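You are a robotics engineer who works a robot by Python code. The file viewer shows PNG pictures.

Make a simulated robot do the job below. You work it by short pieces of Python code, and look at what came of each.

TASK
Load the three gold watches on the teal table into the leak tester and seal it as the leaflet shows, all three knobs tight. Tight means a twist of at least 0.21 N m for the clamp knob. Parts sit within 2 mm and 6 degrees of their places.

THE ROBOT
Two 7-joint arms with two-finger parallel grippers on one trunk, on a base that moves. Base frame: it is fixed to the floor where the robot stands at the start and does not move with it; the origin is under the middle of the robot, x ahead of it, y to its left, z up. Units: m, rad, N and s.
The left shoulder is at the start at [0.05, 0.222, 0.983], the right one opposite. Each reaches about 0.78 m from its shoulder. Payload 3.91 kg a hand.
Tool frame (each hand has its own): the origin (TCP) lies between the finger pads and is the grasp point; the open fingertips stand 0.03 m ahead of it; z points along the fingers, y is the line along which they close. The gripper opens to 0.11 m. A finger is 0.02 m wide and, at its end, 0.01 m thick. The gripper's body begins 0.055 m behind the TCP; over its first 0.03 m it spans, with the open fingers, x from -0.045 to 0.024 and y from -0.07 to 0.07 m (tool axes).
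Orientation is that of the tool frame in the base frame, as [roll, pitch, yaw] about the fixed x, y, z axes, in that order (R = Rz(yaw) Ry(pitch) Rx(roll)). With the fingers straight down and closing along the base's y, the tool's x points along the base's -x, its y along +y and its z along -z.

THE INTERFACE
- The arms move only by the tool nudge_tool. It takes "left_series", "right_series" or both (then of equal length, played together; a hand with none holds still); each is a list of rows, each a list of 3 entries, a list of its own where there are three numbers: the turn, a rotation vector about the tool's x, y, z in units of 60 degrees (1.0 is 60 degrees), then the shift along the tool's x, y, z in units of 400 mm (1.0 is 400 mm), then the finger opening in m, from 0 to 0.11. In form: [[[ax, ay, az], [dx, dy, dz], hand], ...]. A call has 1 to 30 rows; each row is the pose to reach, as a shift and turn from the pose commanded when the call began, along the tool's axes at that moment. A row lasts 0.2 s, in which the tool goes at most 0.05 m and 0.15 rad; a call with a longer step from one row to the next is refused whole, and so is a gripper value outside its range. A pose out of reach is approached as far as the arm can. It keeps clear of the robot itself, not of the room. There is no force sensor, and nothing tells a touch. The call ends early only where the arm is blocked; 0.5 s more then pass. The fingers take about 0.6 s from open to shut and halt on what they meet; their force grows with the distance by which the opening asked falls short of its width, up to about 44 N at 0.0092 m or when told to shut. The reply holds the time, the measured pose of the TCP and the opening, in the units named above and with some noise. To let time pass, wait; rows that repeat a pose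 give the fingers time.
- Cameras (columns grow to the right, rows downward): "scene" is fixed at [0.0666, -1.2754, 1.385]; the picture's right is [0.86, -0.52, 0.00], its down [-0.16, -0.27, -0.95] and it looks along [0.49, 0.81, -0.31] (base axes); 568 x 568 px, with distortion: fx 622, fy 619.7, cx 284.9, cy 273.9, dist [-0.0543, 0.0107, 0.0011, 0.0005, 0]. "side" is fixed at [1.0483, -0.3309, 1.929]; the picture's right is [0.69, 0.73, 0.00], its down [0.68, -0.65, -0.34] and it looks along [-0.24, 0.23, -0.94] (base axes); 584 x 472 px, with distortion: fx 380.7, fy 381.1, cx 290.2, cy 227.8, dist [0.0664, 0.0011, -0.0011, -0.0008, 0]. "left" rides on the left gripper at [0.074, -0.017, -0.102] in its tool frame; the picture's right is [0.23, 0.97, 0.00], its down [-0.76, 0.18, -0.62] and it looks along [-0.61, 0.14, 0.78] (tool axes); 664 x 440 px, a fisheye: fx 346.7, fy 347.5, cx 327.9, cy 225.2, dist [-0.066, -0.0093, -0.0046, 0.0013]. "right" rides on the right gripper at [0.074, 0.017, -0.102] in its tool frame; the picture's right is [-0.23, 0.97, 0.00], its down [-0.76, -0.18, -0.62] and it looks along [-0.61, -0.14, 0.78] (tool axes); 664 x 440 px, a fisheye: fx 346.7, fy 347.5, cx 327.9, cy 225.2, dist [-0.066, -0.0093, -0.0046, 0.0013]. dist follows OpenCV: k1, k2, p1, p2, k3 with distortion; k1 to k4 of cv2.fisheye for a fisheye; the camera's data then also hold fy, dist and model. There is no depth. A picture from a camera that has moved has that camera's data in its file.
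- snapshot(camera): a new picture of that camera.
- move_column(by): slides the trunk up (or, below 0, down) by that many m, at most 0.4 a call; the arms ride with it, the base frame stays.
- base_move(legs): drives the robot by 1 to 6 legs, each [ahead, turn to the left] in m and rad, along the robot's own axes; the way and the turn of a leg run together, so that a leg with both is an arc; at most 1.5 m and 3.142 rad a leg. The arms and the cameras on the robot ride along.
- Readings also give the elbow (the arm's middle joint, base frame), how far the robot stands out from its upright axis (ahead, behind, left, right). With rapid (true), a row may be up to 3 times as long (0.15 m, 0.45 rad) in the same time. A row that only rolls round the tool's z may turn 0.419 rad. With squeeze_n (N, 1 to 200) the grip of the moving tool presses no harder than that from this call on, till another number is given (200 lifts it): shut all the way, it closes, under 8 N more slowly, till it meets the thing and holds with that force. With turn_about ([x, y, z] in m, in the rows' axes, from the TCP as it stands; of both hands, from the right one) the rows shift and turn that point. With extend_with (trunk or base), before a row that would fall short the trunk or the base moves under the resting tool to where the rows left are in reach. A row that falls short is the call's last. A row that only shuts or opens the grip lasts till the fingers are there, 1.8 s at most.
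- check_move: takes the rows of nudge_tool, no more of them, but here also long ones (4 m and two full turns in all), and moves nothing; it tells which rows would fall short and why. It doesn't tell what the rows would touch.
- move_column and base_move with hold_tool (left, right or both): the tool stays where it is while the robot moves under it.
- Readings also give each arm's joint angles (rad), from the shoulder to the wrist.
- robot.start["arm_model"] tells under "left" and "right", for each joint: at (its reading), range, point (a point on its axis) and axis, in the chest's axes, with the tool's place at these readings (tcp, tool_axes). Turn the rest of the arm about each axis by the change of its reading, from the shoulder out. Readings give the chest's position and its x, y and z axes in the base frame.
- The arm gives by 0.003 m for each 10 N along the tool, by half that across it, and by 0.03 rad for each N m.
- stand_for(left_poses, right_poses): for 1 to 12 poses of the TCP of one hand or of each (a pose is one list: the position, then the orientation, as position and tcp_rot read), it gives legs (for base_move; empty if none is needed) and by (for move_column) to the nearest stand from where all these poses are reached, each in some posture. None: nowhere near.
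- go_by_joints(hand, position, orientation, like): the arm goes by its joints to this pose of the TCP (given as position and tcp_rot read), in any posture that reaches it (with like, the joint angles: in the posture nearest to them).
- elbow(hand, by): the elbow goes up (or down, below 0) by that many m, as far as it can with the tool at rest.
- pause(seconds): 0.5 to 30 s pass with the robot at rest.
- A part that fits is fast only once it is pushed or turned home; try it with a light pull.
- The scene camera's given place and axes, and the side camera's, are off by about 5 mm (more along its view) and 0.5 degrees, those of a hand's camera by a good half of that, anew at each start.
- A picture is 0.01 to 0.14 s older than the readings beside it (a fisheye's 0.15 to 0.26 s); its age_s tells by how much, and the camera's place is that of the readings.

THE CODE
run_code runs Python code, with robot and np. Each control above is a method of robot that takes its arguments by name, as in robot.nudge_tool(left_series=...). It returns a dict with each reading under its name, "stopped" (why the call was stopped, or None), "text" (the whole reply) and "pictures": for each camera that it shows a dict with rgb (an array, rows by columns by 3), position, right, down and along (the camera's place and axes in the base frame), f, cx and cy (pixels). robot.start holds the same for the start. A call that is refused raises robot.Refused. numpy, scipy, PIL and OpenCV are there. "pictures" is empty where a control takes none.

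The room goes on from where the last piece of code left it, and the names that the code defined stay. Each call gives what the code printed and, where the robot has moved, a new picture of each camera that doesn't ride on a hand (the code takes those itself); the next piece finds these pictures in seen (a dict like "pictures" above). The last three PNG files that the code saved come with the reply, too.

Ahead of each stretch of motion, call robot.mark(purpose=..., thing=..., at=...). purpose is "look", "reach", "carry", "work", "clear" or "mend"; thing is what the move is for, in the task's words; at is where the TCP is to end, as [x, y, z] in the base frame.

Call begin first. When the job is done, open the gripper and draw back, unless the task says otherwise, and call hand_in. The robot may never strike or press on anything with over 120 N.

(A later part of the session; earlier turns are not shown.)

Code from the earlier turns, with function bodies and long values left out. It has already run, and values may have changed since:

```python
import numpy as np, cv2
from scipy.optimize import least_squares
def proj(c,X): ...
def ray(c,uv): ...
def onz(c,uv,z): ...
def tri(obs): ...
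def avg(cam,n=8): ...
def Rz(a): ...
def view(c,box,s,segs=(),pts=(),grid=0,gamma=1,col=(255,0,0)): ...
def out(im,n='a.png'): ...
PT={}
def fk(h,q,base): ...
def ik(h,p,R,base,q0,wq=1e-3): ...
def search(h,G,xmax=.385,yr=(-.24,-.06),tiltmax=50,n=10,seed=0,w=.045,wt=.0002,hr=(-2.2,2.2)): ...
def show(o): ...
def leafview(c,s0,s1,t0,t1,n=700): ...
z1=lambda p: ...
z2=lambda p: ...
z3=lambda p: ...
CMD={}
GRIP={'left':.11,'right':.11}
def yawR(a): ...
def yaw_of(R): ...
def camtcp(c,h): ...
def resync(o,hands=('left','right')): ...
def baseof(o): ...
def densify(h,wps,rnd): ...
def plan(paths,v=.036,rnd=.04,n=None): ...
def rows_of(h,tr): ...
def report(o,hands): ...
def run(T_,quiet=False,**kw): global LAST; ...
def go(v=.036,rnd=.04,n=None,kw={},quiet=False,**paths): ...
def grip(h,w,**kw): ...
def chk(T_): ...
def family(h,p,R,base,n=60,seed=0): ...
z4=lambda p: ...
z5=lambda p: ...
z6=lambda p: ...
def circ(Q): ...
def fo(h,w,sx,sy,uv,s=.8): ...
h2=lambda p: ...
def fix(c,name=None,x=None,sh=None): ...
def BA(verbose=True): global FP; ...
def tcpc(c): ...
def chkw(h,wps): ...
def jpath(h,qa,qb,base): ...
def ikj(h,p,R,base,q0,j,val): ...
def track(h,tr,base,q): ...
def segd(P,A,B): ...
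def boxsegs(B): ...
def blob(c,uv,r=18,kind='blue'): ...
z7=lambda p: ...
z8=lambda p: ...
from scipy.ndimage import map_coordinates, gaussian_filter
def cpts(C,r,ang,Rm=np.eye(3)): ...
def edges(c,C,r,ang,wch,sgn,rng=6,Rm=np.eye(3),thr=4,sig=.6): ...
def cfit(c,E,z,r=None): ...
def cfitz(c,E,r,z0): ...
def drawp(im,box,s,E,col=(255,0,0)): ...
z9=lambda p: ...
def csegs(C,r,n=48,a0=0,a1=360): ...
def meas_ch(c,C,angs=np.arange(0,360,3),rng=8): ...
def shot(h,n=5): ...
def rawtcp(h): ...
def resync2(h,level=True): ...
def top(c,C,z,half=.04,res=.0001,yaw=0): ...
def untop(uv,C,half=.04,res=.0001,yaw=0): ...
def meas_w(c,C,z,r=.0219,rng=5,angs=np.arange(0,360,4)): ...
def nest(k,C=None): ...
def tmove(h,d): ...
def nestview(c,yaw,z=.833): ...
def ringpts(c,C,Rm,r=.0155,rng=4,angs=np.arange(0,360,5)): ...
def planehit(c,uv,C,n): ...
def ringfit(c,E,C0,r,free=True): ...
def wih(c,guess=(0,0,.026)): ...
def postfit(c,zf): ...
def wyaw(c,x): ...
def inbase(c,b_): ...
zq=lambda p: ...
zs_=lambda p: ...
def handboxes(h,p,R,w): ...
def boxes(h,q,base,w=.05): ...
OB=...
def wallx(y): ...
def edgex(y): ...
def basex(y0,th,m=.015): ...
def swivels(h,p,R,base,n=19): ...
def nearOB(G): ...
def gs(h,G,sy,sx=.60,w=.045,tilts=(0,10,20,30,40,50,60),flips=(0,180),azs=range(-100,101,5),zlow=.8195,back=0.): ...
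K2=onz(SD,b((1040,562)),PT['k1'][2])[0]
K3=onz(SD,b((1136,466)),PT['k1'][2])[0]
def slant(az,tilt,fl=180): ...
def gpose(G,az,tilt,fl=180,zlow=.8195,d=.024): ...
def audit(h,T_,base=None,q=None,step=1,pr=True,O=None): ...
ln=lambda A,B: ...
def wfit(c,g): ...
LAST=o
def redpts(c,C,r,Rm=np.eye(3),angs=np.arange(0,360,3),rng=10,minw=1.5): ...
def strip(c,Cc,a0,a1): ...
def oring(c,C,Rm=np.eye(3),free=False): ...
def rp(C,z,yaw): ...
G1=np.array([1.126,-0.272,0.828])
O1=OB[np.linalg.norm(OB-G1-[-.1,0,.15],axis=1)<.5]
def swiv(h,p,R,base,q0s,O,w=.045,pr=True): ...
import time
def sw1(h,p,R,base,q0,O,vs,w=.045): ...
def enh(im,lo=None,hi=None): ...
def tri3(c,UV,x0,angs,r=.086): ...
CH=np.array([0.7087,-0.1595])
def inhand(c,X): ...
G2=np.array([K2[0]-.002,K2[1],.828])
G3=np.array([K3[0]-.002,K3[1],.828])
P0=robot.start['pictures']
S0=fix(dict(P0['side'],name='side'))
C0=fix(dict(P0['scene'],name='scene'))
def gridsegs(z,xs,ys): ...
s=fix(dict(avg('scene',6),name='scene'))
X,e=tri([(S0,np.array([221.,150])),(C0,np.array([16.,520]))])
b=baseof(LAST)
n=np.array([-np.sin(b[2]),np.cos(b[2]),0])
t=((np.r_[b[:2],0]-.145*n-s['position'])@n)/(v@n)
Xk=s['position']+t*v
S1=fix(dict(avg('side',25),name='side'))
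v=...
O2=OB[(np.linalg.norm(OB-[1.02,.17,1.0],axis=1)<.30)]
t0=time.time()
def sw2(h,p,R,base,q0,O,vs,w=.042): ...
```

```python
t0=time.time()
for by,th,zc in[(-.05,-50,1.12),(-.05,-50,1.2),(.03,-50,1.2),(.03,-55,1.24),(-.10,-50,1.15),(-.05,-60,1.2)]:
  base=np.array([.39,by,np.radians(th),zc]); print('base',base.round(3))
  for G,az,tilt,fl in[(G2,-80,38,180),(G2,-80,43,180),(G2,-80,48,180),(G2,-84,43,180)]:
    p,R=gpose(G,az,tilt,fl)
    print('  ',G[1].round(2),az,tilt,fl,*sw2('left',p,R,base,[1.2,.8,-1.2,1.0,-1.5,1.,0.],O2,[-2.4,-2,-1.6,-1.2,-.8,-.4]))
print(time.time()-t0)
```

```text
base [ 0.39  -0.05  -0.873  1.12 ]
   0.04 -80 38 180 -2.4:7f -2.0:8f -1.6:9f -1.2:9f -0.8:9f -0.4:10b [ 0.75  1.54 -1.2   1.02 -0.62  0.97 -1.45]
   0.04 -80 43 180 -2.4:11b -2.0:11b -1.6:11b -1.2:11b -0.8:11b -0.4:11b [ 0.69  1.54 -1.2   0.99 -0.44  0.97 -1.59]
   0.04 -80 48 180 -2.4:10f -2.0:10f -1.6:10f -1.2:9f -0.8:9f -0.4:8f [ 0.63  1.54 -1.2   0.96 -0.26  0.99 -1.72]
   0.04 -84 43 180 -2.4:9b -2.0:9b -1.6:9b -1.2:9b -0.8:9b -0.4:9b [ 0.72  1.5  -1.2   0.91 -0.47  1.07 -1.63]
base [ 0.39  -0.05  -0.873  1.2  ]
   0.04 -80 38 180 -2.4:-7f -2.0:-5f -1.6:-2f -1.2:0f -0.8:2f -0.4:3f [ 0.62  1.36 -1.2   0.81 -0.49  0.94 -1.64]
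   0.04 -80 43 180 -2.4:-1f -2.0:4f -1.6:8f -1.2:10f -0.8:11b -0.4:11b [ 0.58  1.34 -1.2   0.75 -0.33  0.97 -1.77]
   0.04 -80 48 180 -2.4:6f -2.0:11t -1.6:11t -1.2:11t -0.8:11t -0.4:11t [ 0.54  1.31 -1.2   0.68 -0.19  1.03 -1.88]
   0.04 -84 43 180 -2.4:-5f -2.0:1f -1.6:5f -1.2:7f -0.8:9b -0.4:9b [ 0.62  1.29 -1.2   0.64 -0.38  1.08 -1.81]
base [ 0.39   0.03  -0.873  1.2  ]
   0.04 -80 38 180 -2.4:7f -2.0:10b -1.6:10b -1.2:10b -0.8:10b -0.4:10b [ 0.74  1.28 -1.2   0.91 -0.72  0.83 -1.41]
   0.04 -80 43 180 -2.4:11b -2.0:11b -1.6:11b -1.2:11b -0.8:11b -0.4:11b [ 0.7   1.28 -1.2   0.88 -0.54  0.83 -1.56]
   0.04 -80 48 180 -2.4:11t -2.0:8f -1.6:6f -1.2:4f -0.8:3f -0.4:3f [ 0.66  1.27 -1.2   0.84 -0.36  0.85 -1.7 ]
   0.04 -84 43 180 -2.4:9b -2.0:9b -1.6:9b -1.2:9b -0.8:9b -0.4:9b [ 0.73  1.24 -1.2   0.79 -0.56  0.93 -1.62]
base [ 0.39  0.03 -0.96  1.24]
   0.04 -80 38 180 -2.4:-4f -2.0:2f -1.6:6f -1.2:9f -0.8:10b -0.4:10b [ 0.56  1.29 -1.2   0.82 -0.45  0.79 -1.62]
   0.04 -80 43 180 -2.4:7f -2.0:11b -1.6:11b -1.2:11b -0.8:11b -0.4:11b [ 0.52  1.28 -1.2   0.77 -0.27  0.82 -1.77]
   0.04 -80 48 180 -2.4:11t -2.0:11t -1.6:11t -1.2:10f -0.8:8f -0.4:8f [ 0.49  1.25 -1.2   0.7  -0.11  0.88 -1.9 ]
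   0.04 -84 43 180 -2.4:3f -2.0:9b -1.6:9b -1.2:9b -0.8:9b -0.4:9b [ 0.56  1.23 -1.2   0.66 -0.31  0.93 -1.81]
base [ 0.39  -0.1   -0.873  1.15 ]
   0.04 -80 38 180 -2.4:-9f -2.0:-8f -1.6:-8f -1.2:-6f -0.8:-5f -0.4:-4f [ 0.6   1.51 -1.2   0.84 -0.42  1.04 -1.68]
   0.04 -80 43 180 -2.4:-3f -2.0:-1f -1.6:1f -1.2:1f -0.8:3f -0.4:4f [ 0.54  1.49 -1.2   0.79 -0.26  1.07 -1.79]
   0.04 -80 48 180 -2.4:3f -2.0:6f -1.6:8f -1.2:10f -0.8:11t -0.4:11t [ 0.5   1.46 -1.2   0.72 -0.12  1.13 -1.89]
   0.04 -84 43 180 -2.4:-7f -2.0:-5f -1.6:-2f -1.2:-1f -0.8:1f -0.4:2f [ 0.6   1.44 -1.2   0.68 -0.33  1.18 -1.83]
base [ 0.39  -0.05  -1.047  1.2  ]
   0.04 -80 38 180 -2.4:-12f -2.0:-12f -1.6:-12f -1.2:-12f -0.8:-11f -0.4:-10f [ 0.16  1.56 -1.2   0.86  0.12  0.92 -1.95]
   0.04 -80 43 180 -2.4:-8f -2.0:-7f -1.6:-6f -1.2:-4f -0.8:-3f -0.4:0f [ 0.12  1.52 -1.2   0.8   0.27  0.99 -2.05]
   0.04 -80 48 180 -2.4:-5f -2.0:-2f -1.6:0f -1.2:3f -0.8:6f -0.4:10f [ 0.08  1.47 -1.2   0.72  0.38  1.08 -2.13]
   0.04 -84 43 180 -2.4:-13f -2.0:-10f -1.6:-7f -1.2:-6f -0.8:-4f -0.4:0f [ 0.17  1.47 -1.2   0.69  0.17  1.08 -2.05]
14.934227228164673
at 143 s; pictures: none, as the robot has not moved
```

```python
for bx,by,th,zc in[(.378,-.2,45,1.198),(.378,-.2,52,1.198),(.378,-.2,48,1.16)]:
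  base=np.array([bx,by,np.radians(th),zc]); print('base',base.round(3),basex(by,th))
  for az,tilt,fl in[(35,31,180),(40,33,180),(42,38,180)]:
    p,R=gpose(G1,az,tilt,fl)
    print('  ',az,tilt,fl,*sw2('right',p,R,base,[1.2,.8,-1.2,1.0,-1.5,1.,.3],O1,[-2.4,-2,-1.6,-1.2,-.8,-.4]))
p,R=CMD['left']
pl=p+[0,0,.0072]
sv=(CMD['left'],GRIP['left']); CMD['left']=(pl,R); GRIP['left']=.05
T_=plan({'left':[(pl+[0,0,.075],R,.05),((0.70,-0.02,1.03),yawR(60),.05),((0.64,0.18,1.06),yawR(140),.045),((0.531,0.291,1.06),yawR(205),.042)]},v=.038)
audit('left',T_,step=3); CMD['left'],GRIP['left']=sv; print(len(T_['left']))
```

```text
base [ 0.378 -0.2    0.785  1.198] 0.4146582333387373
   35 31 180 -2.4:25f -2.0:24w -1.6:24w -1.2:24w -0.8:24w -0.4:25f [ 0.76  1.34 -1.2   1.23 -1.64  0.58  0.07]
   40 33 180 -2.4:24f -2.0:24f -1.6:24f -1.2:24f -0.8:24f -0.4:24f [ 0.74  1.35 -1.2   1.22 -1.49  0.52 -0.14]
   42 38 180 -2.4:22f -2.0:22f -1.6:22f -1.2:22f -0.8:22f -0.4:22f [ 0.68  1.37 -1.2   1.24 -1.36  0.39 -0.28]
base [ 0.378 -0.2    0.908  1.198] 0.40371798936694114
   35 31 180 -2.4:25w -2.0:24w -1.6:24w -1.2:24w -0.8:24w -0.4:24w [ 0.58  1.52 -1.2   1.31 -1.46  0.42  0.05]
   40 33 180 -2.4:24f -2.0:24f -1.6:24f -1.2:24f -0.8:24f -0.4:24f [ 0.55  1.53 -1.2   1.28 -1.25  0.37 -0.23]
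   42 38 180 -2.4:22f -2.0:22f -1.6:22f -1.2:22f -0.8:22f -0.4:22f [ 0.48  1.55 -1.2   1.3  -0.95  0.24 -0.53]
base [ 0.378 -0.2    0.838  1.16 ] 0.40969997953779813
   35 31 180 -2.4:24w -2.0:24w -1.6:24w -1.2:24w -0.8:24w -0.4:24w [ 0.76  1.49 -1.2   1.35 -1.59  0.59  0.1 ]
   40 33 180 -2.4:24f -2.0:24f -1.6:24f -1.2:24f -0.8:24f -0.4:24f [ 0.74  1.5  -1.2   1.33 -1.45  0.54 -0.1 ]
   42 38 180 -2.4:22f -2.0:22f -1.6:22f -1.2:22f -0.8:22f -0.4:22f [ 0.67  1.53 -1.2   1.35 -1.31  0.39 -0.24]
0 [ 0.708 -0.158  0.929] (0.1316, 'tip', 'table') q [ 1.7   0.12 -1.96  1.85 -1.55  1.18 -1.67] e 0.0000
3 [ 0.707 -0.141  0.994] (0.1968, 'tip', 'table') q [ 1.83  0.22 -1.86  1.92 -1.41  1.27 -1.59] e 0.0000
6 [ 0.705 -0.098  1.007] (0.2081, 'tip', 'leaf') q [ 1.88  0.36 -1.89  2.01 -1.39  1.27 -1.32] e 0.0000
9 [ 0.702 -0.054  1.02 ] (0.2111, 'tip', 'leaf') q [ 1.94  0.51 -1.92  2.08 -1.36  1.28 -1.08] e 0.0000
12 [ 0.697 -0.01   1.032] (0.2189, 'tip', 'leaf') q [ 2.    0.66 -1.96  2.13 -1.34  1.3  -0.86] e 0.0000
15 [0.682 0.038 1.039] (0.2362, 'tip', 'leaf') q [ 2.06  0.84 -2.01  2.19 -1.34  1.34 -0.64] e 0.0000
18 [0.668 0.086 1.046] (0.249, 'tip', 'table') q [ 2.13  1.02 -2.06  2.22 -1.35  1.4  -0.45] e 0.0000
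21 [0.654 0.134 1.053] (0.2562, 'tip', 'table') q [ 2.2   1.2  -2.1   2.22 -1.36  1.49 -0.27] e 0.0000
24 [0.638 0.181 1.06 ] (0.2628, 'tip', 'table') q [ 2.25  1.37 -2.12  2.19 -1.39  1.6  -0.1 ] e 0.0000
27 [0.606 0.214 1.06 ] (0.263, 'tip', 'table') q [ 2.29  1.56 -2.1   2.22 -1.44  1.72  0.12] e 0.0000
30 [0.574 0.247 1.06 ] (0.263, 'tip', 'table') q [ 2.31  1.73 -2.05  2.22 -1.5   1.84  0.31] e 0.0000
33 [0.542 0.28  1.06 ] (0.263, 'tip', 'table') q [ 2.32  1.88 -1.97  2.19 -1.56  1.95  0.48] e 0.0000
35 [0.531 0.291 1.06 ] (0.263, 'tip', 'table') q [ 2.32  1.92 -1.94  2.18 -1.58  1.98  0.53] e 0.0000
worst (0.1316, 'tip', 'table', 0)
36
at 143 s; pictures: none, as the robot has not moved
```

```python
p,R=CMD['left']; pl=p+[0,0,.0072]
pk=np.r_[baseof(LAST)[:2],0]+Rz(11.8)@[.245,.445,1.04]
robot.mark(purpose='clear',thing='lid',at=list(map(float,pk)))
run({'left':[(pl,R,0.0),(pl,R,0.052)]})
c=shot('left',6); L58=c
p,R=CMD['left']
E=edges(c,(*CH,.863),.096,np.arange(0,360,3),(1,0,0),-1,rng=5,thr=8); print(cfitz(c,E,.0961,.865))
T_=plan({'left':[(pl+[0,0,.07],R,.052),((0.70,-0.02,1.02),yawR(35),.05),((0.64,0.18,1.04),yawR(85),.045),(pk,yawR(125),.042)]},v=.04)
audit('left',T_,step=4); chk(T_); print(len(T_['left']))
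out(view(c,(120,0,560,300),2.5),'a.png')
```

```text
t 143.6 stopped None base [ 0.3775 -0.2004  0.2058  1.1974]
  left [ 0.7091 -0.1587  0.9139] err mm [ 0.6 -0.6  0.2] rot err deg [ 0.09 -0.06  0.15] yaw -1.0 w 0.052 q [ 1.67  0.11 -1.98  1.83 -1.57  1.16 -1.66] el [0.67  0.106 1.221]
(array([ 0.70925477, -0.15788124,  0.86435053]), 0.11, 68)
0 [ 0.709 -0.158  0.929] (0.1319, 'tip', 'table') q [ 1.7   0.12 -1.96  1.85 -1.54  1.18 -1.67] e 0.0000
4 [ 0.705 -0.099  0.999] (0.2021, 'tip', 'table') q [ 1.86  0.35 -1.89  2.01 -1.41  1.27 -1.51] e 0.0000
8 [0.694 0.001 1.022] (0.2218, 'tip', 'leaf') q [ 1.96  0.71 -1.95  2.15 -1.38  1.31 -1.29] e 0.0000
12 [0.662 0.105 1.033] (0.2355, 'tip', 'table') q [ 2.07  1.11 -2.04  2.23 -1.41  1.43 -1.13] e 0.0000
16 [0.619 0.2   1.04 ] (0.243, 'tip', 'table') q [ 2.16  1.49 -2.05  2.22 -1.47  1.63 -1.01] e 0.0000
20 [0.545 0.268 1.04 ] (0.243, 'tip', 'table') q [ 2.18  1.87 -1.94  2.23 -1.57  1.85 -0.89] e 0.0000
22 [0.526 0.285 1.04 ] (0.243, 'tip', 'table') q [ 2.18  1.95 -1.9   2.21 -1.6   1.89 -0.87] e 0.0000
worst (0.1319, 'tip', 'table', 0)
every row is in reach
23
at 144 s; pictures: scene, side, a.png
```

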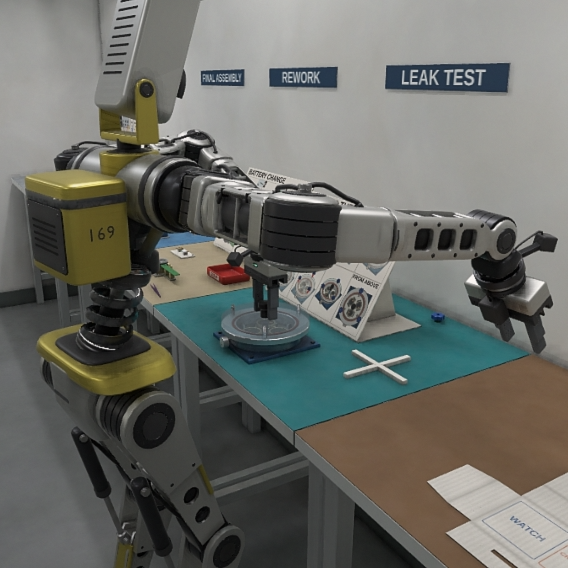

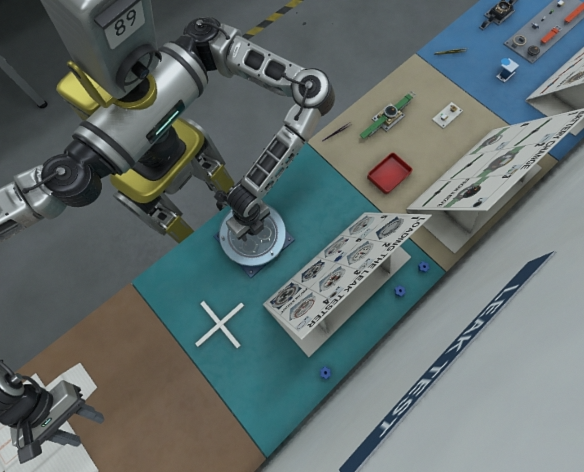

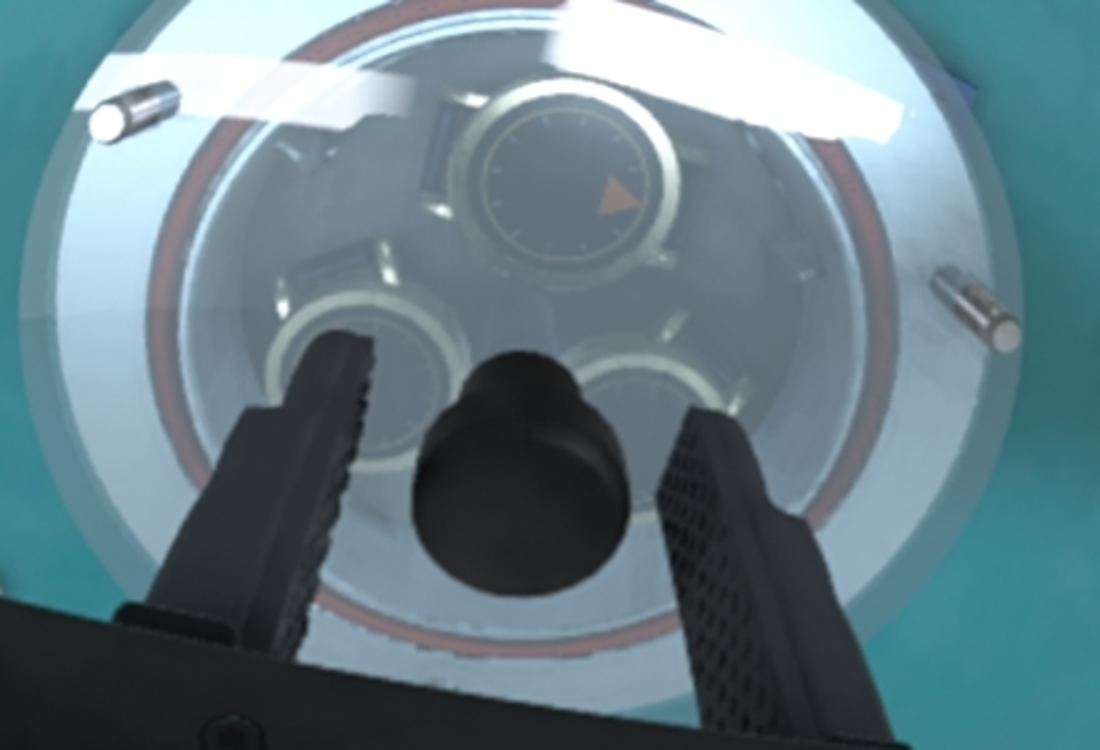

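```python
run(T_)
pg1,Rg1=gpose(G1,38,32,180)
robot.mark(purpose='reach',thing='clamp knob',at=list(map(float,pg1)))
b=baseof(LAST)
o=robot.base_move(legs=[[0,float(np.radians(45)-b[2])]]); LAST=o; print(o['text'])
resync2('left'); resync2('right',level=False)
c=shot('right',8); R60=c
out(view(c,(0,0,664,440),1.6,pts=[PT['k1']]+list(OB[(OB[:,1]<-.27)][::3])),'a.png')
```

```text
t 148.7 stopped None base [ 0.3779 -0.1997  0.2058  1.2015]
  left [0.5254 0.2863 1.04  ] err mm [-0.9  0.8  0. ] rot err deg [-0.09  0.33  0.05] yaw 125.1 w 0.0423 q [ 2.07  1.94 -1.83  2.22 -1.58  1.84 -0.87] el [0.251 0.288 1.155]
t: 150.7
left_position: [0.2326, 0.2851, 1.0393]
left_tcp_rot: [3.14, 0.001, -0.374]
left_gripper_width: 0.0423
left_joint angles: [2.065, 1.941, -1.829, 2.217, -1.585, 1.84, -0.869]
left_elbow: [-0.0044, 0.1332, 1.1533]
right_position: [1.0413, -0.3847, 1.0208]
right_tcp_rot: [3.13, -0.559, 0.645]
right_gripper_width: 0.045
right_joint angles: [1.358, 1.951, -1.506, 1.744, -1.489, 0.867, -0.072]
right_elbow: [0.7085, -0.5852, 1.2216]
trunk travel left (down, up): [-0.443, 0.04]
robot x, y, heading: [0.3801, -0.2007, 0.792]
stands out: [0.363, 0.293, 0.565, 0.655]
chest position: [0.3779, -0.1999, 1.2014]
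chest axes: [[0.7013, 0.7129, 0.0001], [-0.7129, 0.7013, 0.0002], [0.0001, -0.0002, 1.0]]
left [0.2326 0.2851 1.0393] [0.2312 0.287  1.0419] [0.2328 0.2861 1.0404] 158.57137846210722 158.50171903335118
right [ 1.0413 -0.3847  1.0208] [ 1.0407 -0.3832  1.0216] [ 1.0416 -0.383   1.0209] -143.04422221406193 -143.07221046086616
at 151 s; pictures: scene, side, a.png
```

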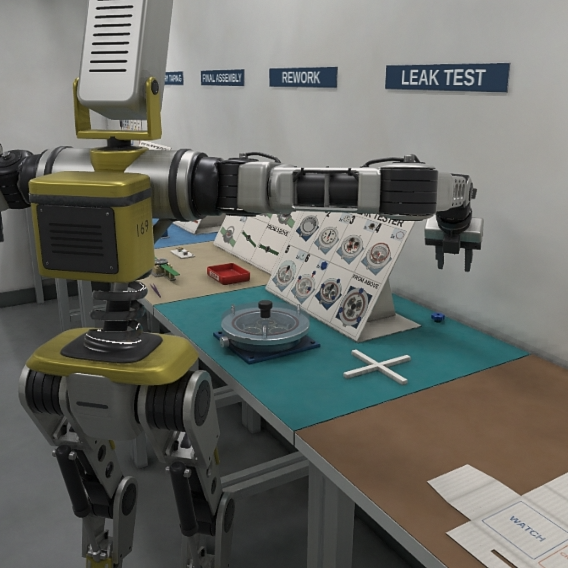

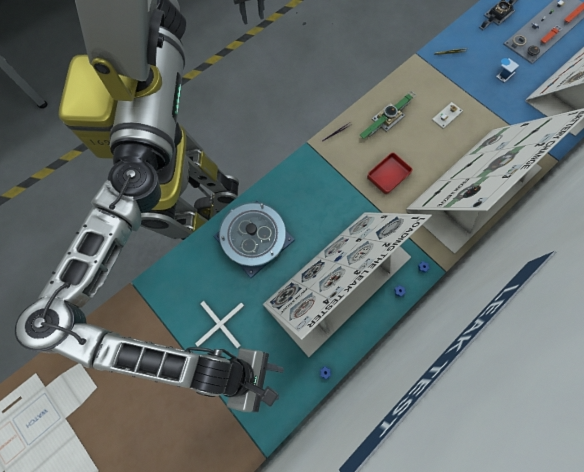

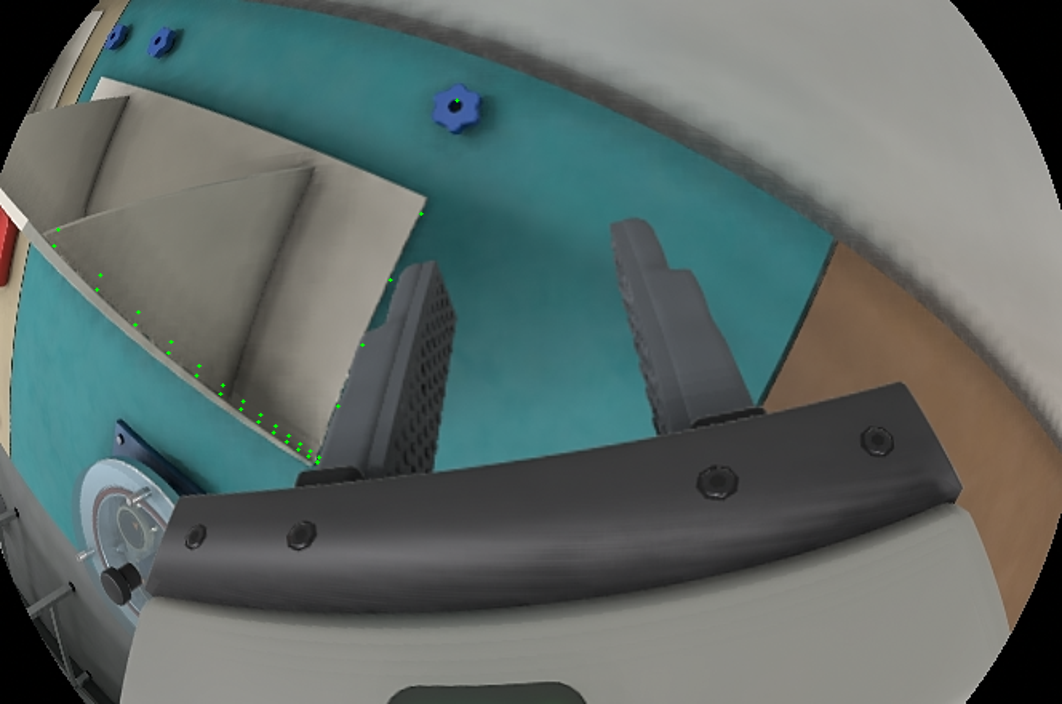

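```python
c=R60
s=fix(dict(avg('scene',16),name='scene'))
X=PT['k1']
a=view(s,(422,304,454,330),16,gamma=.8,pts=[X,(X[0],X[1],.817)])
b_=view(c,(262,44,310,88),416/44,gamma=.8); d=view(c,(60,5,120,45),416/40,gamma=.8)
out(np.hstack([a,b_[:416],d[:416]]),'a.png')
def hole(c,X,r=.0042,rng=5):
    E=edges(c,X,r,np.arange(0,360,10),(0,0,1),1,rng=rng,thr=6); return cfit(c,E,X[2]),E
for z in(.833,.835,.837): print(z,hole(c,(1.1255,-.2745,z))[0])
print(proj(s,[X,(X[0],X[1],.817)]))
```

```text
0.833 (array([ 1.12455281, -0.27294535,  0.00412759]), 0.08, 36)
0.835 (array([ 1.12409626, -0.2737176 ,  0.00409649]), 0.06, 36)
0.837 (array([ 1.12365745, -0.27447912,  0.00407955]), 0.05, 36)
[[437.48631494 314.39508388]
 [436.9010235  321.4184468 ]]
at 151 s; pictures: a.png
```

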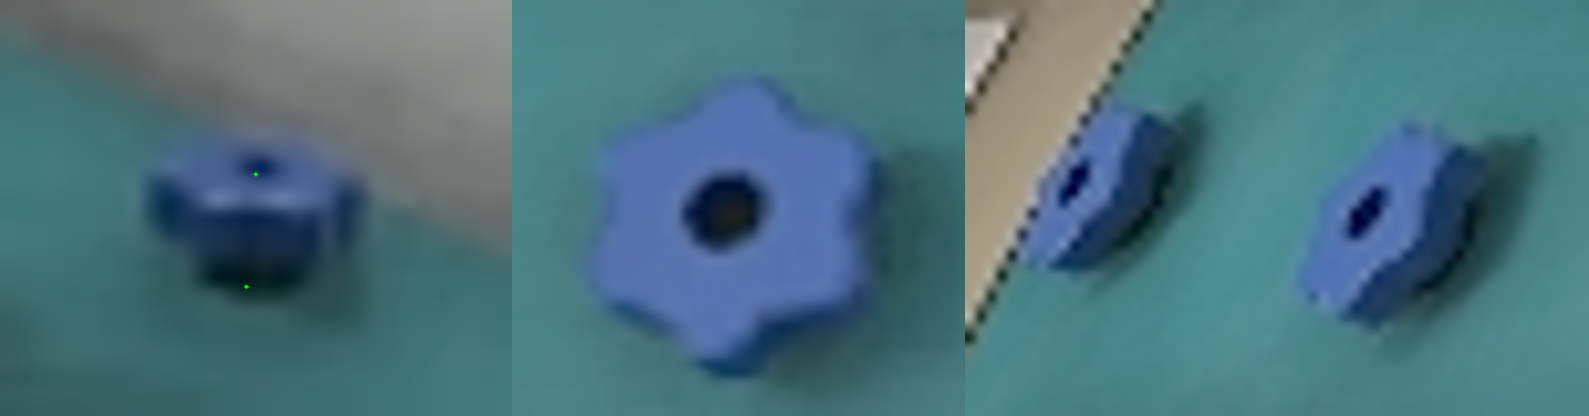

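```python
G1=np.array([1.1241,-0.2737,.83]); pg1,Rg1=gpose(G1,38,32,180)
pre=pg1-Rg1[:,2]*.035
T_=plan({'right':[(pre-Rg1[:,2]*.05+[0.005,-.02,0],Rg1,.046),(pre,Rg1,.046)]},v=.03)
audit('right',T_,step=1); chk(T_)
run(T_)
c=shot('right',8); R61=c
for z in(.833,.835,.837): print(z,hole(c,(G1[0],G1[1],z),rng=7)[0])
out(view(c,(0,0,664,440),1.6,pts=[(G1[0],G1[1],.835)]+list(OB[(OB[:,1]<-.27)][::3])),'a.png')
```

```text
0 [ 1.045 -0.379  1.012] (0.0576, 'body', 'leaf') q [ 1.35  1.93 -1.53  1.73 -1.49  0.84 -0.06] e 0.0000
1 [ 1.053 -0.368  0.993] (0.0445, 'body', 'leaf') q [ 1.34  1.88 -1.57  1.7  -1.51  0.78 -0.05] e 0.0000
2 [ 1.063 -0.355  0.969] (0.035, 'body', 'leaf') q [ 1.32  1.81 -1.62  1.64 -1.51  0.72 -0.04] e 0.0000
3 [ 1.074 -0.342  0.946] (0.031, 'body', 'leaf') q [ 1.29  1.73 -1.66  1.58 -1.51  0.65 -0.03] e 0.0000
4 [ 1.083 -0.328  0.923] (0.0277, 'body', 'leaf') q [ 1.27  1.65 -1.69  1.51 -1.5   0.59 -0.03] e 0.0000
5 [ 1.092 -0.311  0.901] (0.0334, 'body', 'leaf') q [ 1.24  1.57 -1.72  1.45 -1.51  0.54 -0.  ] e 0.0000
6 [ 1.097 -0.299  0.887] (0.0351, 'tip', 'leaf') q [ 1.23  1.51 -1.73  1.4  -1.51  0.51  0.01] e 0.0000
7 [ 1.099 -0.293  0.88 ] (0.0298, 'tip', 'leaf') q [ 1.22  1.48 -1.74  1.38 -1.51  0.5   0.02] e 0.0000
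worst (0.0277, 'body', 'leaf', 4)
every row is in reach
t 152.7 stopped None base [ 0.3778 -0.1997  0.794   1.2014]
  right [ 1.1003 -0.2922  0.8769] err mm [ 0.8  0.7 -3. ] rot err deg [-0.27 -0.1  -0.18] yaw -142.0 w 0.045 q [ 1.18  1.48 -1.7   1.37 -1.52  0.5   0.03] el [ 0.814 -0.495  1.178]
0.833 (array([ 1.12573344, -0.27075537,  0.0043812 ]), 0.1, 36)
0.835 (array([ 1.12570283, -0.27093759,  0.00434715]), 0.06, 36)
0.837 (array([ 1.12564102, -0.27119638,  0.00432555]), 0.07, 36)
at 153 s; pictures: scene, side, a.png
```

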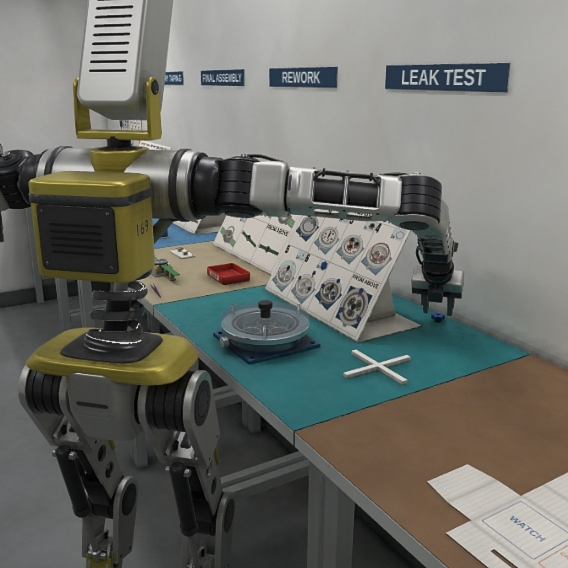

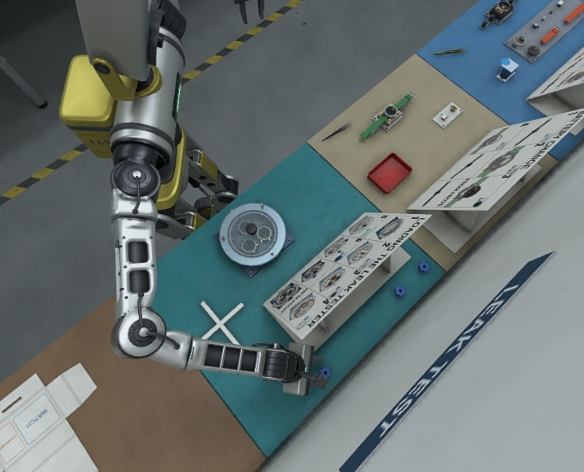

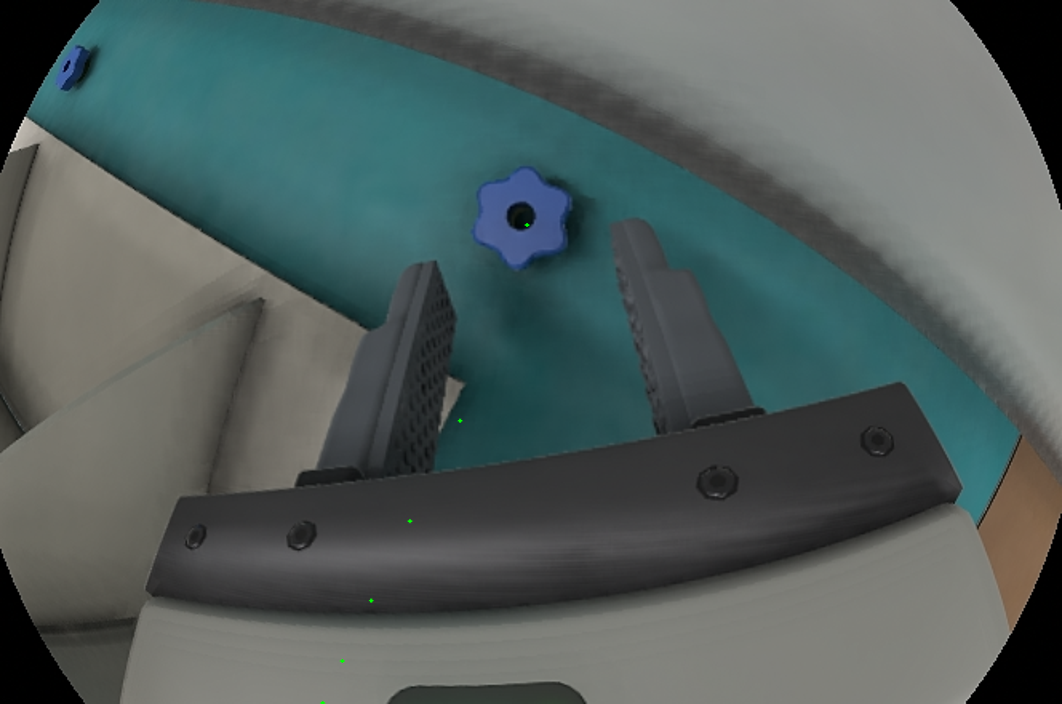

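```python
def starpts(c,X,N=np.eye(3),angs=np.arange(0,360,3),r0=.0095,r1=.019):
    im=gaussian_filter(c['rgb'].astype(float),.5); g=im[...,2]-.6*im[...,1]+.6*im[...,0]; rr=np.arange(r0,r1,.0001); P=[]
    for a in angs:
        u=N@[np.cos(np.radians(a)),np.sin(np.radians(a)),0]; q=proj(c,np.array(X)+rr[:,None]*u)
        v=map_coordinates(g,[q[:,1],q[:,0]],order=1); d=-np.gradient(gaussian_filter(v,2)); i=d.argmax(); P.append((a,rr[i],d[i],*q[i]))
    return np.array(P)
for c,X in((R60,(1.1241,-.2737,.835)),(R61,(1.1257,-.2709,.835))):
    P=starpts(c,X); a=np.radians(P[:,0]); z6=(P[:,1]*np.exp(6j*a)).mean()*2; z1=(P[:,1]*np.exp(1j*a)).mean()*2
    print('mean r',P[:,1].mean().round(5),'amp6',abs(z6).round(5),'phase',(np.degrees(np.angle(z6))/6%60).round(1),'off',np.round(z1,5),'dist',np.linalg.norm(c['position']-X).round(4))
print((P[:,1].reshape(6,20)*1000).round(1))
out(np.hstack([top(R60,(1.1241,-.2737),.835,half=.025),top(R61,(1.1257,-.2709),.835,half=.025)]),'a.png')
print(R61['position'],R61['rawpos'])
s=fix(dict(avg('scene',12),name='scene'))
p,R=CMD['right']; w=LAST['right_gripper_width']; segs=[]
for s_ in(-1,1):
    A=[p+R@[x_,s_*(w/2+y_),.03] for x_,y_ in[(-.01,0),(.01,0),(.01,.01),(-.01,.01),(-.01,0)]]
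    segs+=[(A[i],A[i+1]) for i in range(4)]
out(view(s,(405,280,470,335),14,gamma=.7,segs=segs,pts=[(1.1257,-.2709,.835)]),'b.png')
```

```text
mean r 0.0138 amp6 0.00144 phase 19.9 off (-0.0005-0.00066j) dist 0.3363
mean r 0.01391 amp6 0.00147 phase 19.5 off (3e-05-0.00027j) dist 0.1693
[[12.9 13.3 13.8 14.3 14.7 14.8 15.3 15.3 15.2 14.9 14.4 14.  13.8 13.6 12.4 12.4 12.2 12.2 12.3 12.7]
 [13.  13.1 13.6 14.3 14.9 15.1 15.2 15.2 14.8 14.9 14.6 13.5 13.2 13.  12.9 12.6 12.1 12.5 12.5 12.6]
 [13.9 14.2 14.3 14.5 14.7 15.  15.2 15.4 15.  14.6 14.1 13.7 13.1 13.  12.9 12.8 12.4 12.3 12.5 12.7]
 [12.9 13.9 14.  14.3 15.  15.4 16.2 16.7 14.7 14.7 14.1 13.7 13.3 12.9 12.2 12.  12.  13.5 13.6 13.7]
 [14.  12.9 13.5 14.  14.6 15.  16.3 16.6 16.7 16.3 14.2 13.9 13.7 13.9 13.7 13.6 13.5 13.4 13.4 12.7]
 [12.8 13.4 13.5 15.9 16.1 16.3 15.  15.3 15.  14.8 14.7 14.3 14.1 13.5 13.3 13.2 12.4 12.2 12.3 12.5]]
[ 1.11584611 -0.29943078  1.00162967] [ 1.1167 -0.3016  1.0027]
at 153 s; pictures: a.png, b.png
```

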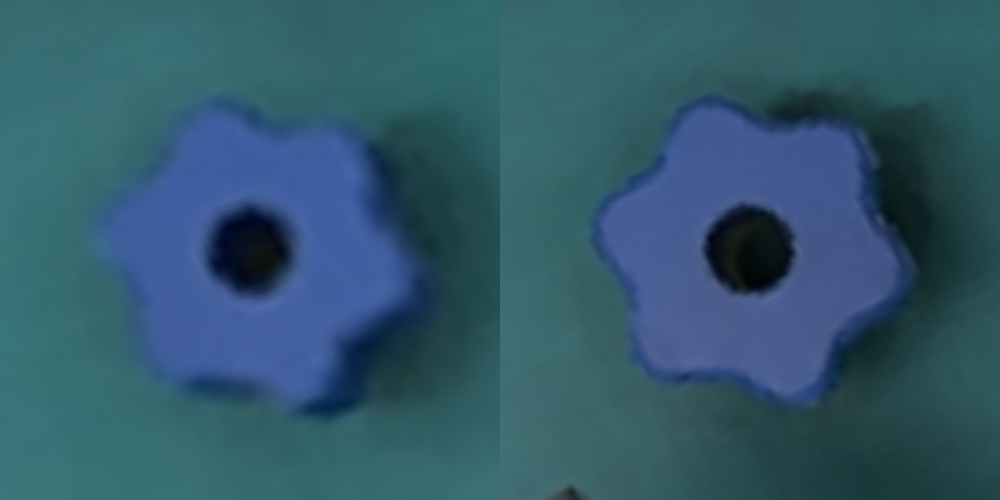

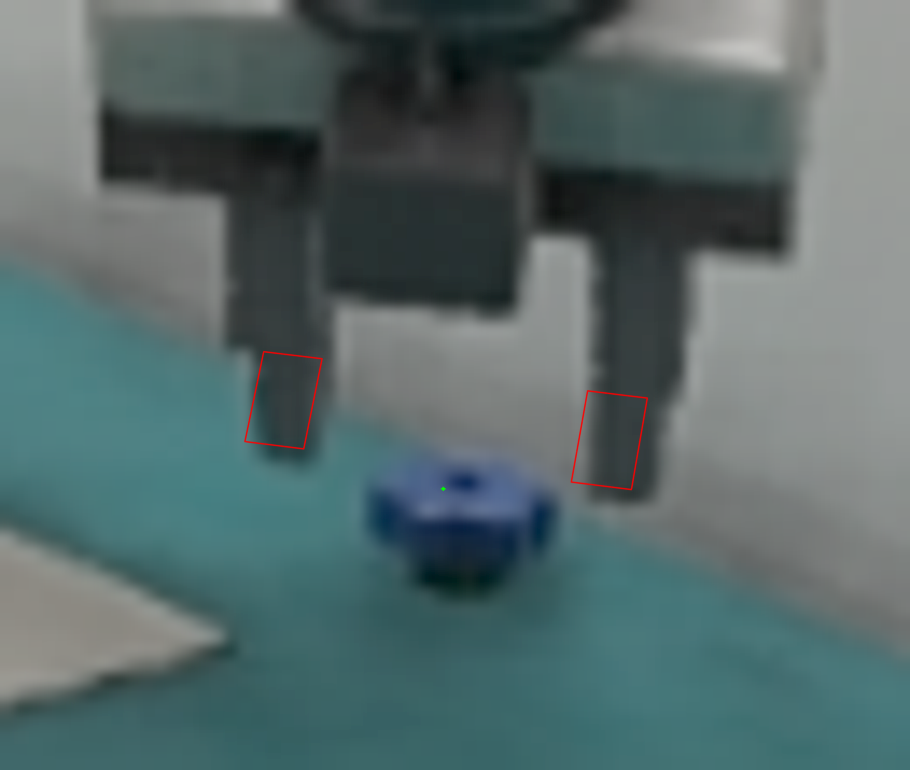

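```python
G1=np.array([1.1256,-0.2714,.83]); pg1,Rg1=gpose(G1,38,32,180,zlow=.823)
T_=plan({'right':[(pg1,Rg1,.044)]},n=4)
audit('right',T_,pr=False); run(T_)
c=shot('right',8); R62=c
def knobfit(c,X,N=np.eye(3),angs=np.arange(0,360,3)):
    (x,res,n),E=hole(c,X,rng=8); X=np.r_[x[:2],X[2]]; P=starpts(c,X,N,angs); a=np.radians(P[:,0])
    f=lambda v:(v[0]+v[1]*np.cos(6*a)+v[2]*np.sin(6*a)-P[:,1])*1000
    v=least_squares(f,[.0136,0,0],loss='cauchy',f_scale=.3).x
    print('knob hole',x.round(5),res,'star r',v[0].round(5),'phase',(np.degrees(np.arctan2(v[2],v[1]))/6%60).round(1),'dist',np.linalg.norm(c['position']-X).round(4)); return X,v
X,v=knobfit(R61,(1.1256,-.2714,.8385)); X,v=knobfit(c,(1.1256,-.2714,.8385))
out(view(c,(0,0,664,440),1.6,pts=[X]),'a.png')
s=fix(dict(avg('scene',12),name='scene')); out(view(s,(405,280,470,335),14,gamma=.7),'b.png')
```

```text
worst (0.0258, 'tip', 'leaf', 1)
t 154.2 stopped None base [ 0.3778 -0.1997  0.794   1.2014]
  right [ 1.1145 -0.2774  0.852 ] err mm [-1.1  1.8 -1.7] rot err deg [-0.22  0.08 -0.03] yaw -142.0 w 0.044 q [ 1.13  1.36 -1.7   1.23 -1.44  0.46 -0.04] el [ 0.827 -0.47   1.166]
knob hole [ 1.12556 -0.27141  0.00426] 0.05 star r 0.01342 phase 19.9 dist 0.1658
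knob hole [ 1.12551 -0.27338  0.00428] 0.04 star r 0.01336 phase 19.3 dist 0.1376
at 154 s; pictures: scene, side, a.png, b.png
```

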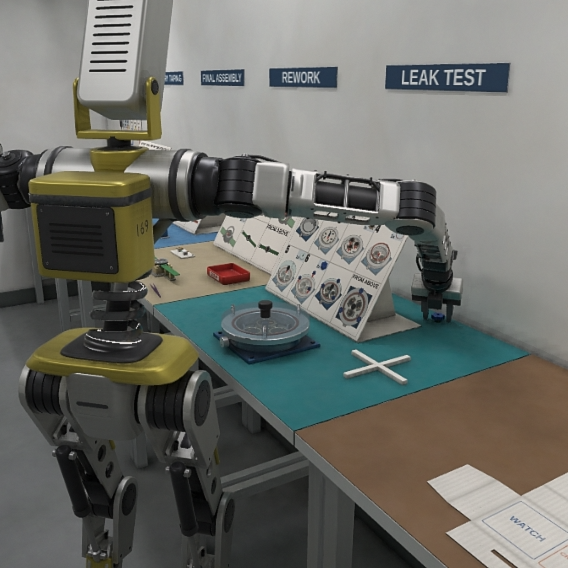

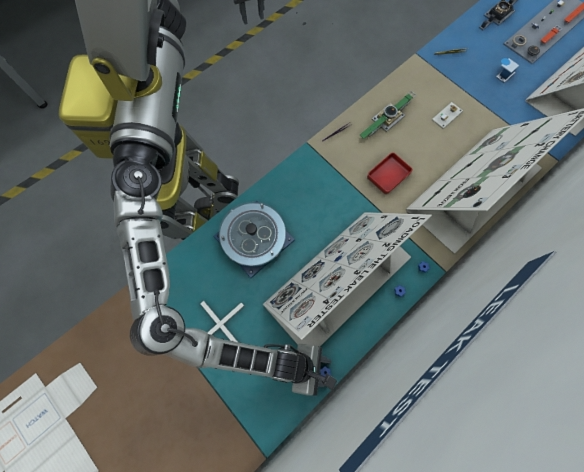

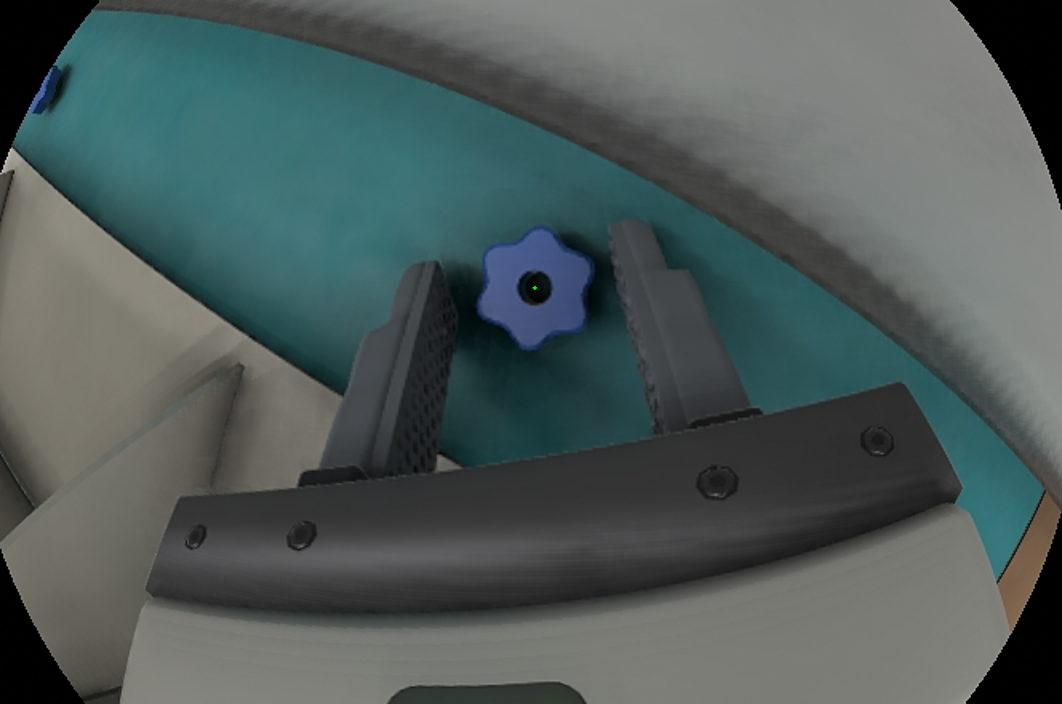

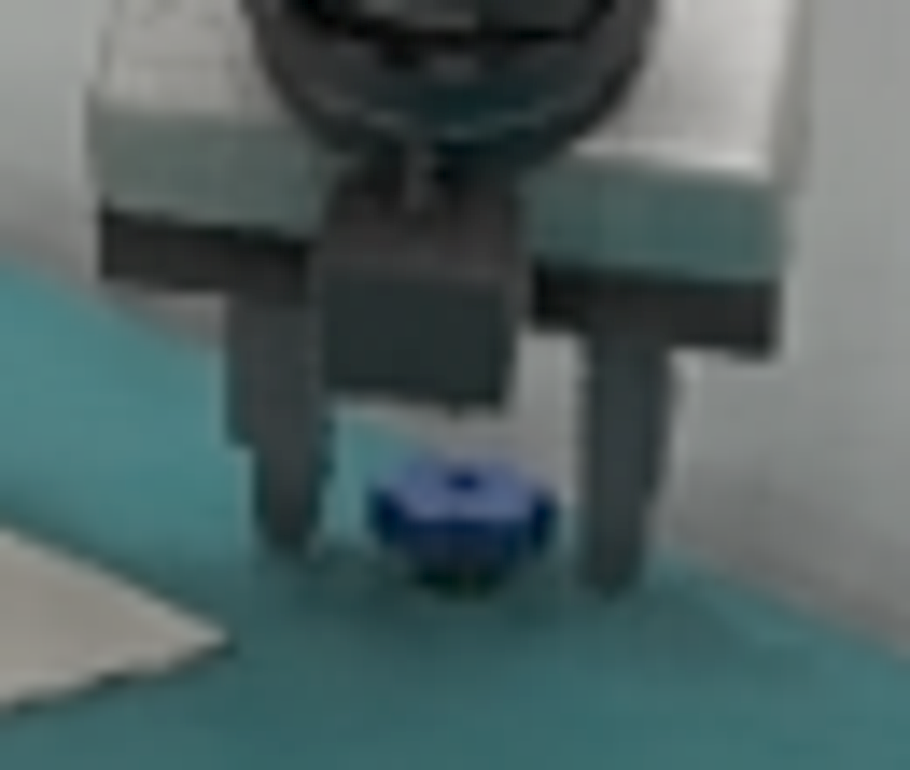

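```python
grip('right',0.0,squeeze_n=35)
c=shot('right',8); R63=c
X,v=knobfit(c,(1.1246,-.2722,.8378),angs=np.r_[np.arange(-20,95,3),np.arange(160,275,3)])
out(view(c,(240,110,430,260),5,pts=[X]),'a.png')
SLs=np.array([0.6672,-0.0830,0.890])
for th in(45.5,25,10):
  base=np.array([.378,-.2,np.radians(th),1.2]); print('heading',th)
  q=np.array([1.35,1.15,-1.38,2.2,-1.7,1.56,.45])
  for az,tilt in[(90,32),(60,32),(30,32),(0,32),(-30,32),(-60,32),(-90,32),(-90,0),(-120,0)]:
    R=slant(az,tilt,180); p=SLs+[0,0,.012]-R[:,2]*.024
    q_,e=ik('right',p,R,base,q); wr=p-R[:,2]*.19; sh=fk('right',q_,base)[2][1]
    if e<1e-3: q=q_
    print('  ',az,tilt,q_.round(2),'e %.4f'%e,'d %.3f'%np.linalg.norm(wr-sh),fk('right',q_,base)[2][3].round(2))
```

```text
t 155.0 stopped None base [ 0.3778 -0.1997  0.794   1.2014]
  right [ 1.1145 -0.2775  0.8521] err mm [-1.1  1.7 -1.6] rot err deg [-0.22  0.08 -0.03] yaw -142.0 w 0.0302 q [ 1.13  1.36 -1.7   1.23 -1.43  0.46 -0.05] el [ 0.827 -0.47   1.166]
knob hole [ 1.12444 -0.27212  0.00431] 0.04 star r 0.01337 phase 20.2 dist 0.1385
heading 45.5
   90 32 [ 1.55  1.05 -2.2   2.5  -2.57  0.83  1.01] e 0.0235 d 0.195 [ 0.86 -0.38  1.19]
   60 32 [ 1.55  0.61 -2.22  2.5  -2.63  1.38  1.9 ] e 0.0338 d 0.185 [ 0.86 -0.25  1.18]
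   30 32 [ 1.07  0.54 -1.77  2.5  -2.65  2.    2.14] e 0.0058 d 0.215 [ 0.83 -0.25  1.07]
   0 32 [ 1.32  0.34 -1.89  2.34 -2.18  2.    2.84] e 0.0000 d 0.265 [ 0.82 -0.18  1.12]
   -30 32 [ 1.26  0.38 -1.71  2.12 -1.96  2.    2.99] e 0.0304 d 0.316 [ 0.83 -0.19  1.11]
   -60 32 [ 1.12  0.47 -1.49  1.88 -1.86  2.    2.99] e 0.0822 d 0.357 [ 0.83 -0.22  1.08]
   -90 32 [ 1.07  0.46 -1.39  1.54 -1.7   2.    2.99] e 0.1362 d 0.382 [ 0.82 -0.23  1.07]
   -90 0 [-0.01  0.32 -0.43  2.42 -2.76  2.    2.99] e 0.0600 d 0.269 [ 0.64 -0.37  0.92]
   -120 0 [-0.2   0.02 -0.1   2.45 -2.85  2.    2.99] e 0.0876 d 0.269 [ 0.55 -0.35  0.9 ]
heading 25
   90 32 [ 1.01  0.74 -1.51  2.34 -2.34  1.13  0.49] e 0.0000 d 0.264 [ 0.78 -0.46  1.08]
   60 32 [ 0.85  0.56 -1.47  2.4  -2.7   1.54  1.07] e 0.0000 d 0.249 [ 0.76 -0.42  1.03]
   30 32 [ 0.8   0.32 -1.49  2.31 -2.85  1.96  1.54] e 0.0000 d 0.272 [ 0.74 -0.36  1.  ]
   0 32 [ 1.23  0.09 -1.78  2.12 -2.34  2.    2.43] e 0.0000 d 0.321 [ 0.77 -0.27  1.1 ]
   -30 32 [ 1.32 -0.03 -1.79  1.89 -2.    2.    2.9 ] e 0.0000 d 0.376 [ 0.77 -0.23  1.12]
   -60 32 [ 1.29 -0.04 -1.69  1.57 -1.82  2.    2.99] e 0.0400 d 0.423 [ 0.76 -0.23  1.11]
   -90 32 [ 2.08 -0.39 -2.56  1.53 -0.49  1.14  2.99] e 0.0336 d 0.452 [ 0.69 -0.16  1.32]
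   -90 0 [ 0.43  0.19 -0.82  2.08 -2.59  2.    2.99] e 0.0504 d 0.343 [ 0.66 -0.36  0.94]
   -120 0 [ 0.13 -0.02 -0.49  2.12 -2.85  2.    2.99] e 0.0849 d 0.343 [ 0.56 -0.34  0.91]
heading 10
   90 32 [ 1.08  0.46 -1.54  2.14 -2.2   1.11  0.29] e 0.0000 d 0.316 [ 0.73 -0.48  1.07]
   60 32 [ 0.92  0.33 -1.5   2.23 -2.6   1.46  0.9 ] e 0.0000 d 0.295 [ 0.71 -0.45  1.03]
   30 32 [ 0.8   0.13 -1.5   2.16 -2.84  1.85  1.34] e 0.0000 d 0.312 [ 0.68 -0.39  0.99]
   0 32 [ 1.09 -0.08 -1.7   1.97 -2.53  2.    2.09] e 0.0000 d 0.358 [ 0.71 -0.32  1.06]
   -30 32 [ 1.27 -0.24 -1.77  1.71 -2.14  2.    2.65] e 0.0000 d 0.414 [ 0.72 -0.27  1.11]
   -60 32 [ 1.3  -0.32 -1.75  1.44 -1.88  2.    2.99] e 0.0050 d 0.464 [ 0.71 -0.25  1.12]
   -90 32 [ 1.28 -0.39 -1.7   0.99 -1.71  2.    2.99] e 0.0538 d 0.498 [ 0.69 -0.24  1.12]
   -90 0 [ 0.66 -0.02 -1.06  1.81 -2.48  2.    2.99] e 0.0313 d 0.393 [ 0.65 -0.35  0.97]
   -120 0 [ 0.32 -0.16 -0.74  1.86 -2.85  2.    2.99] e 0.0718 d 0.393 [ 0.56 -0.33  0.93]
at 155 s; pictures: scene, side, a.png
```

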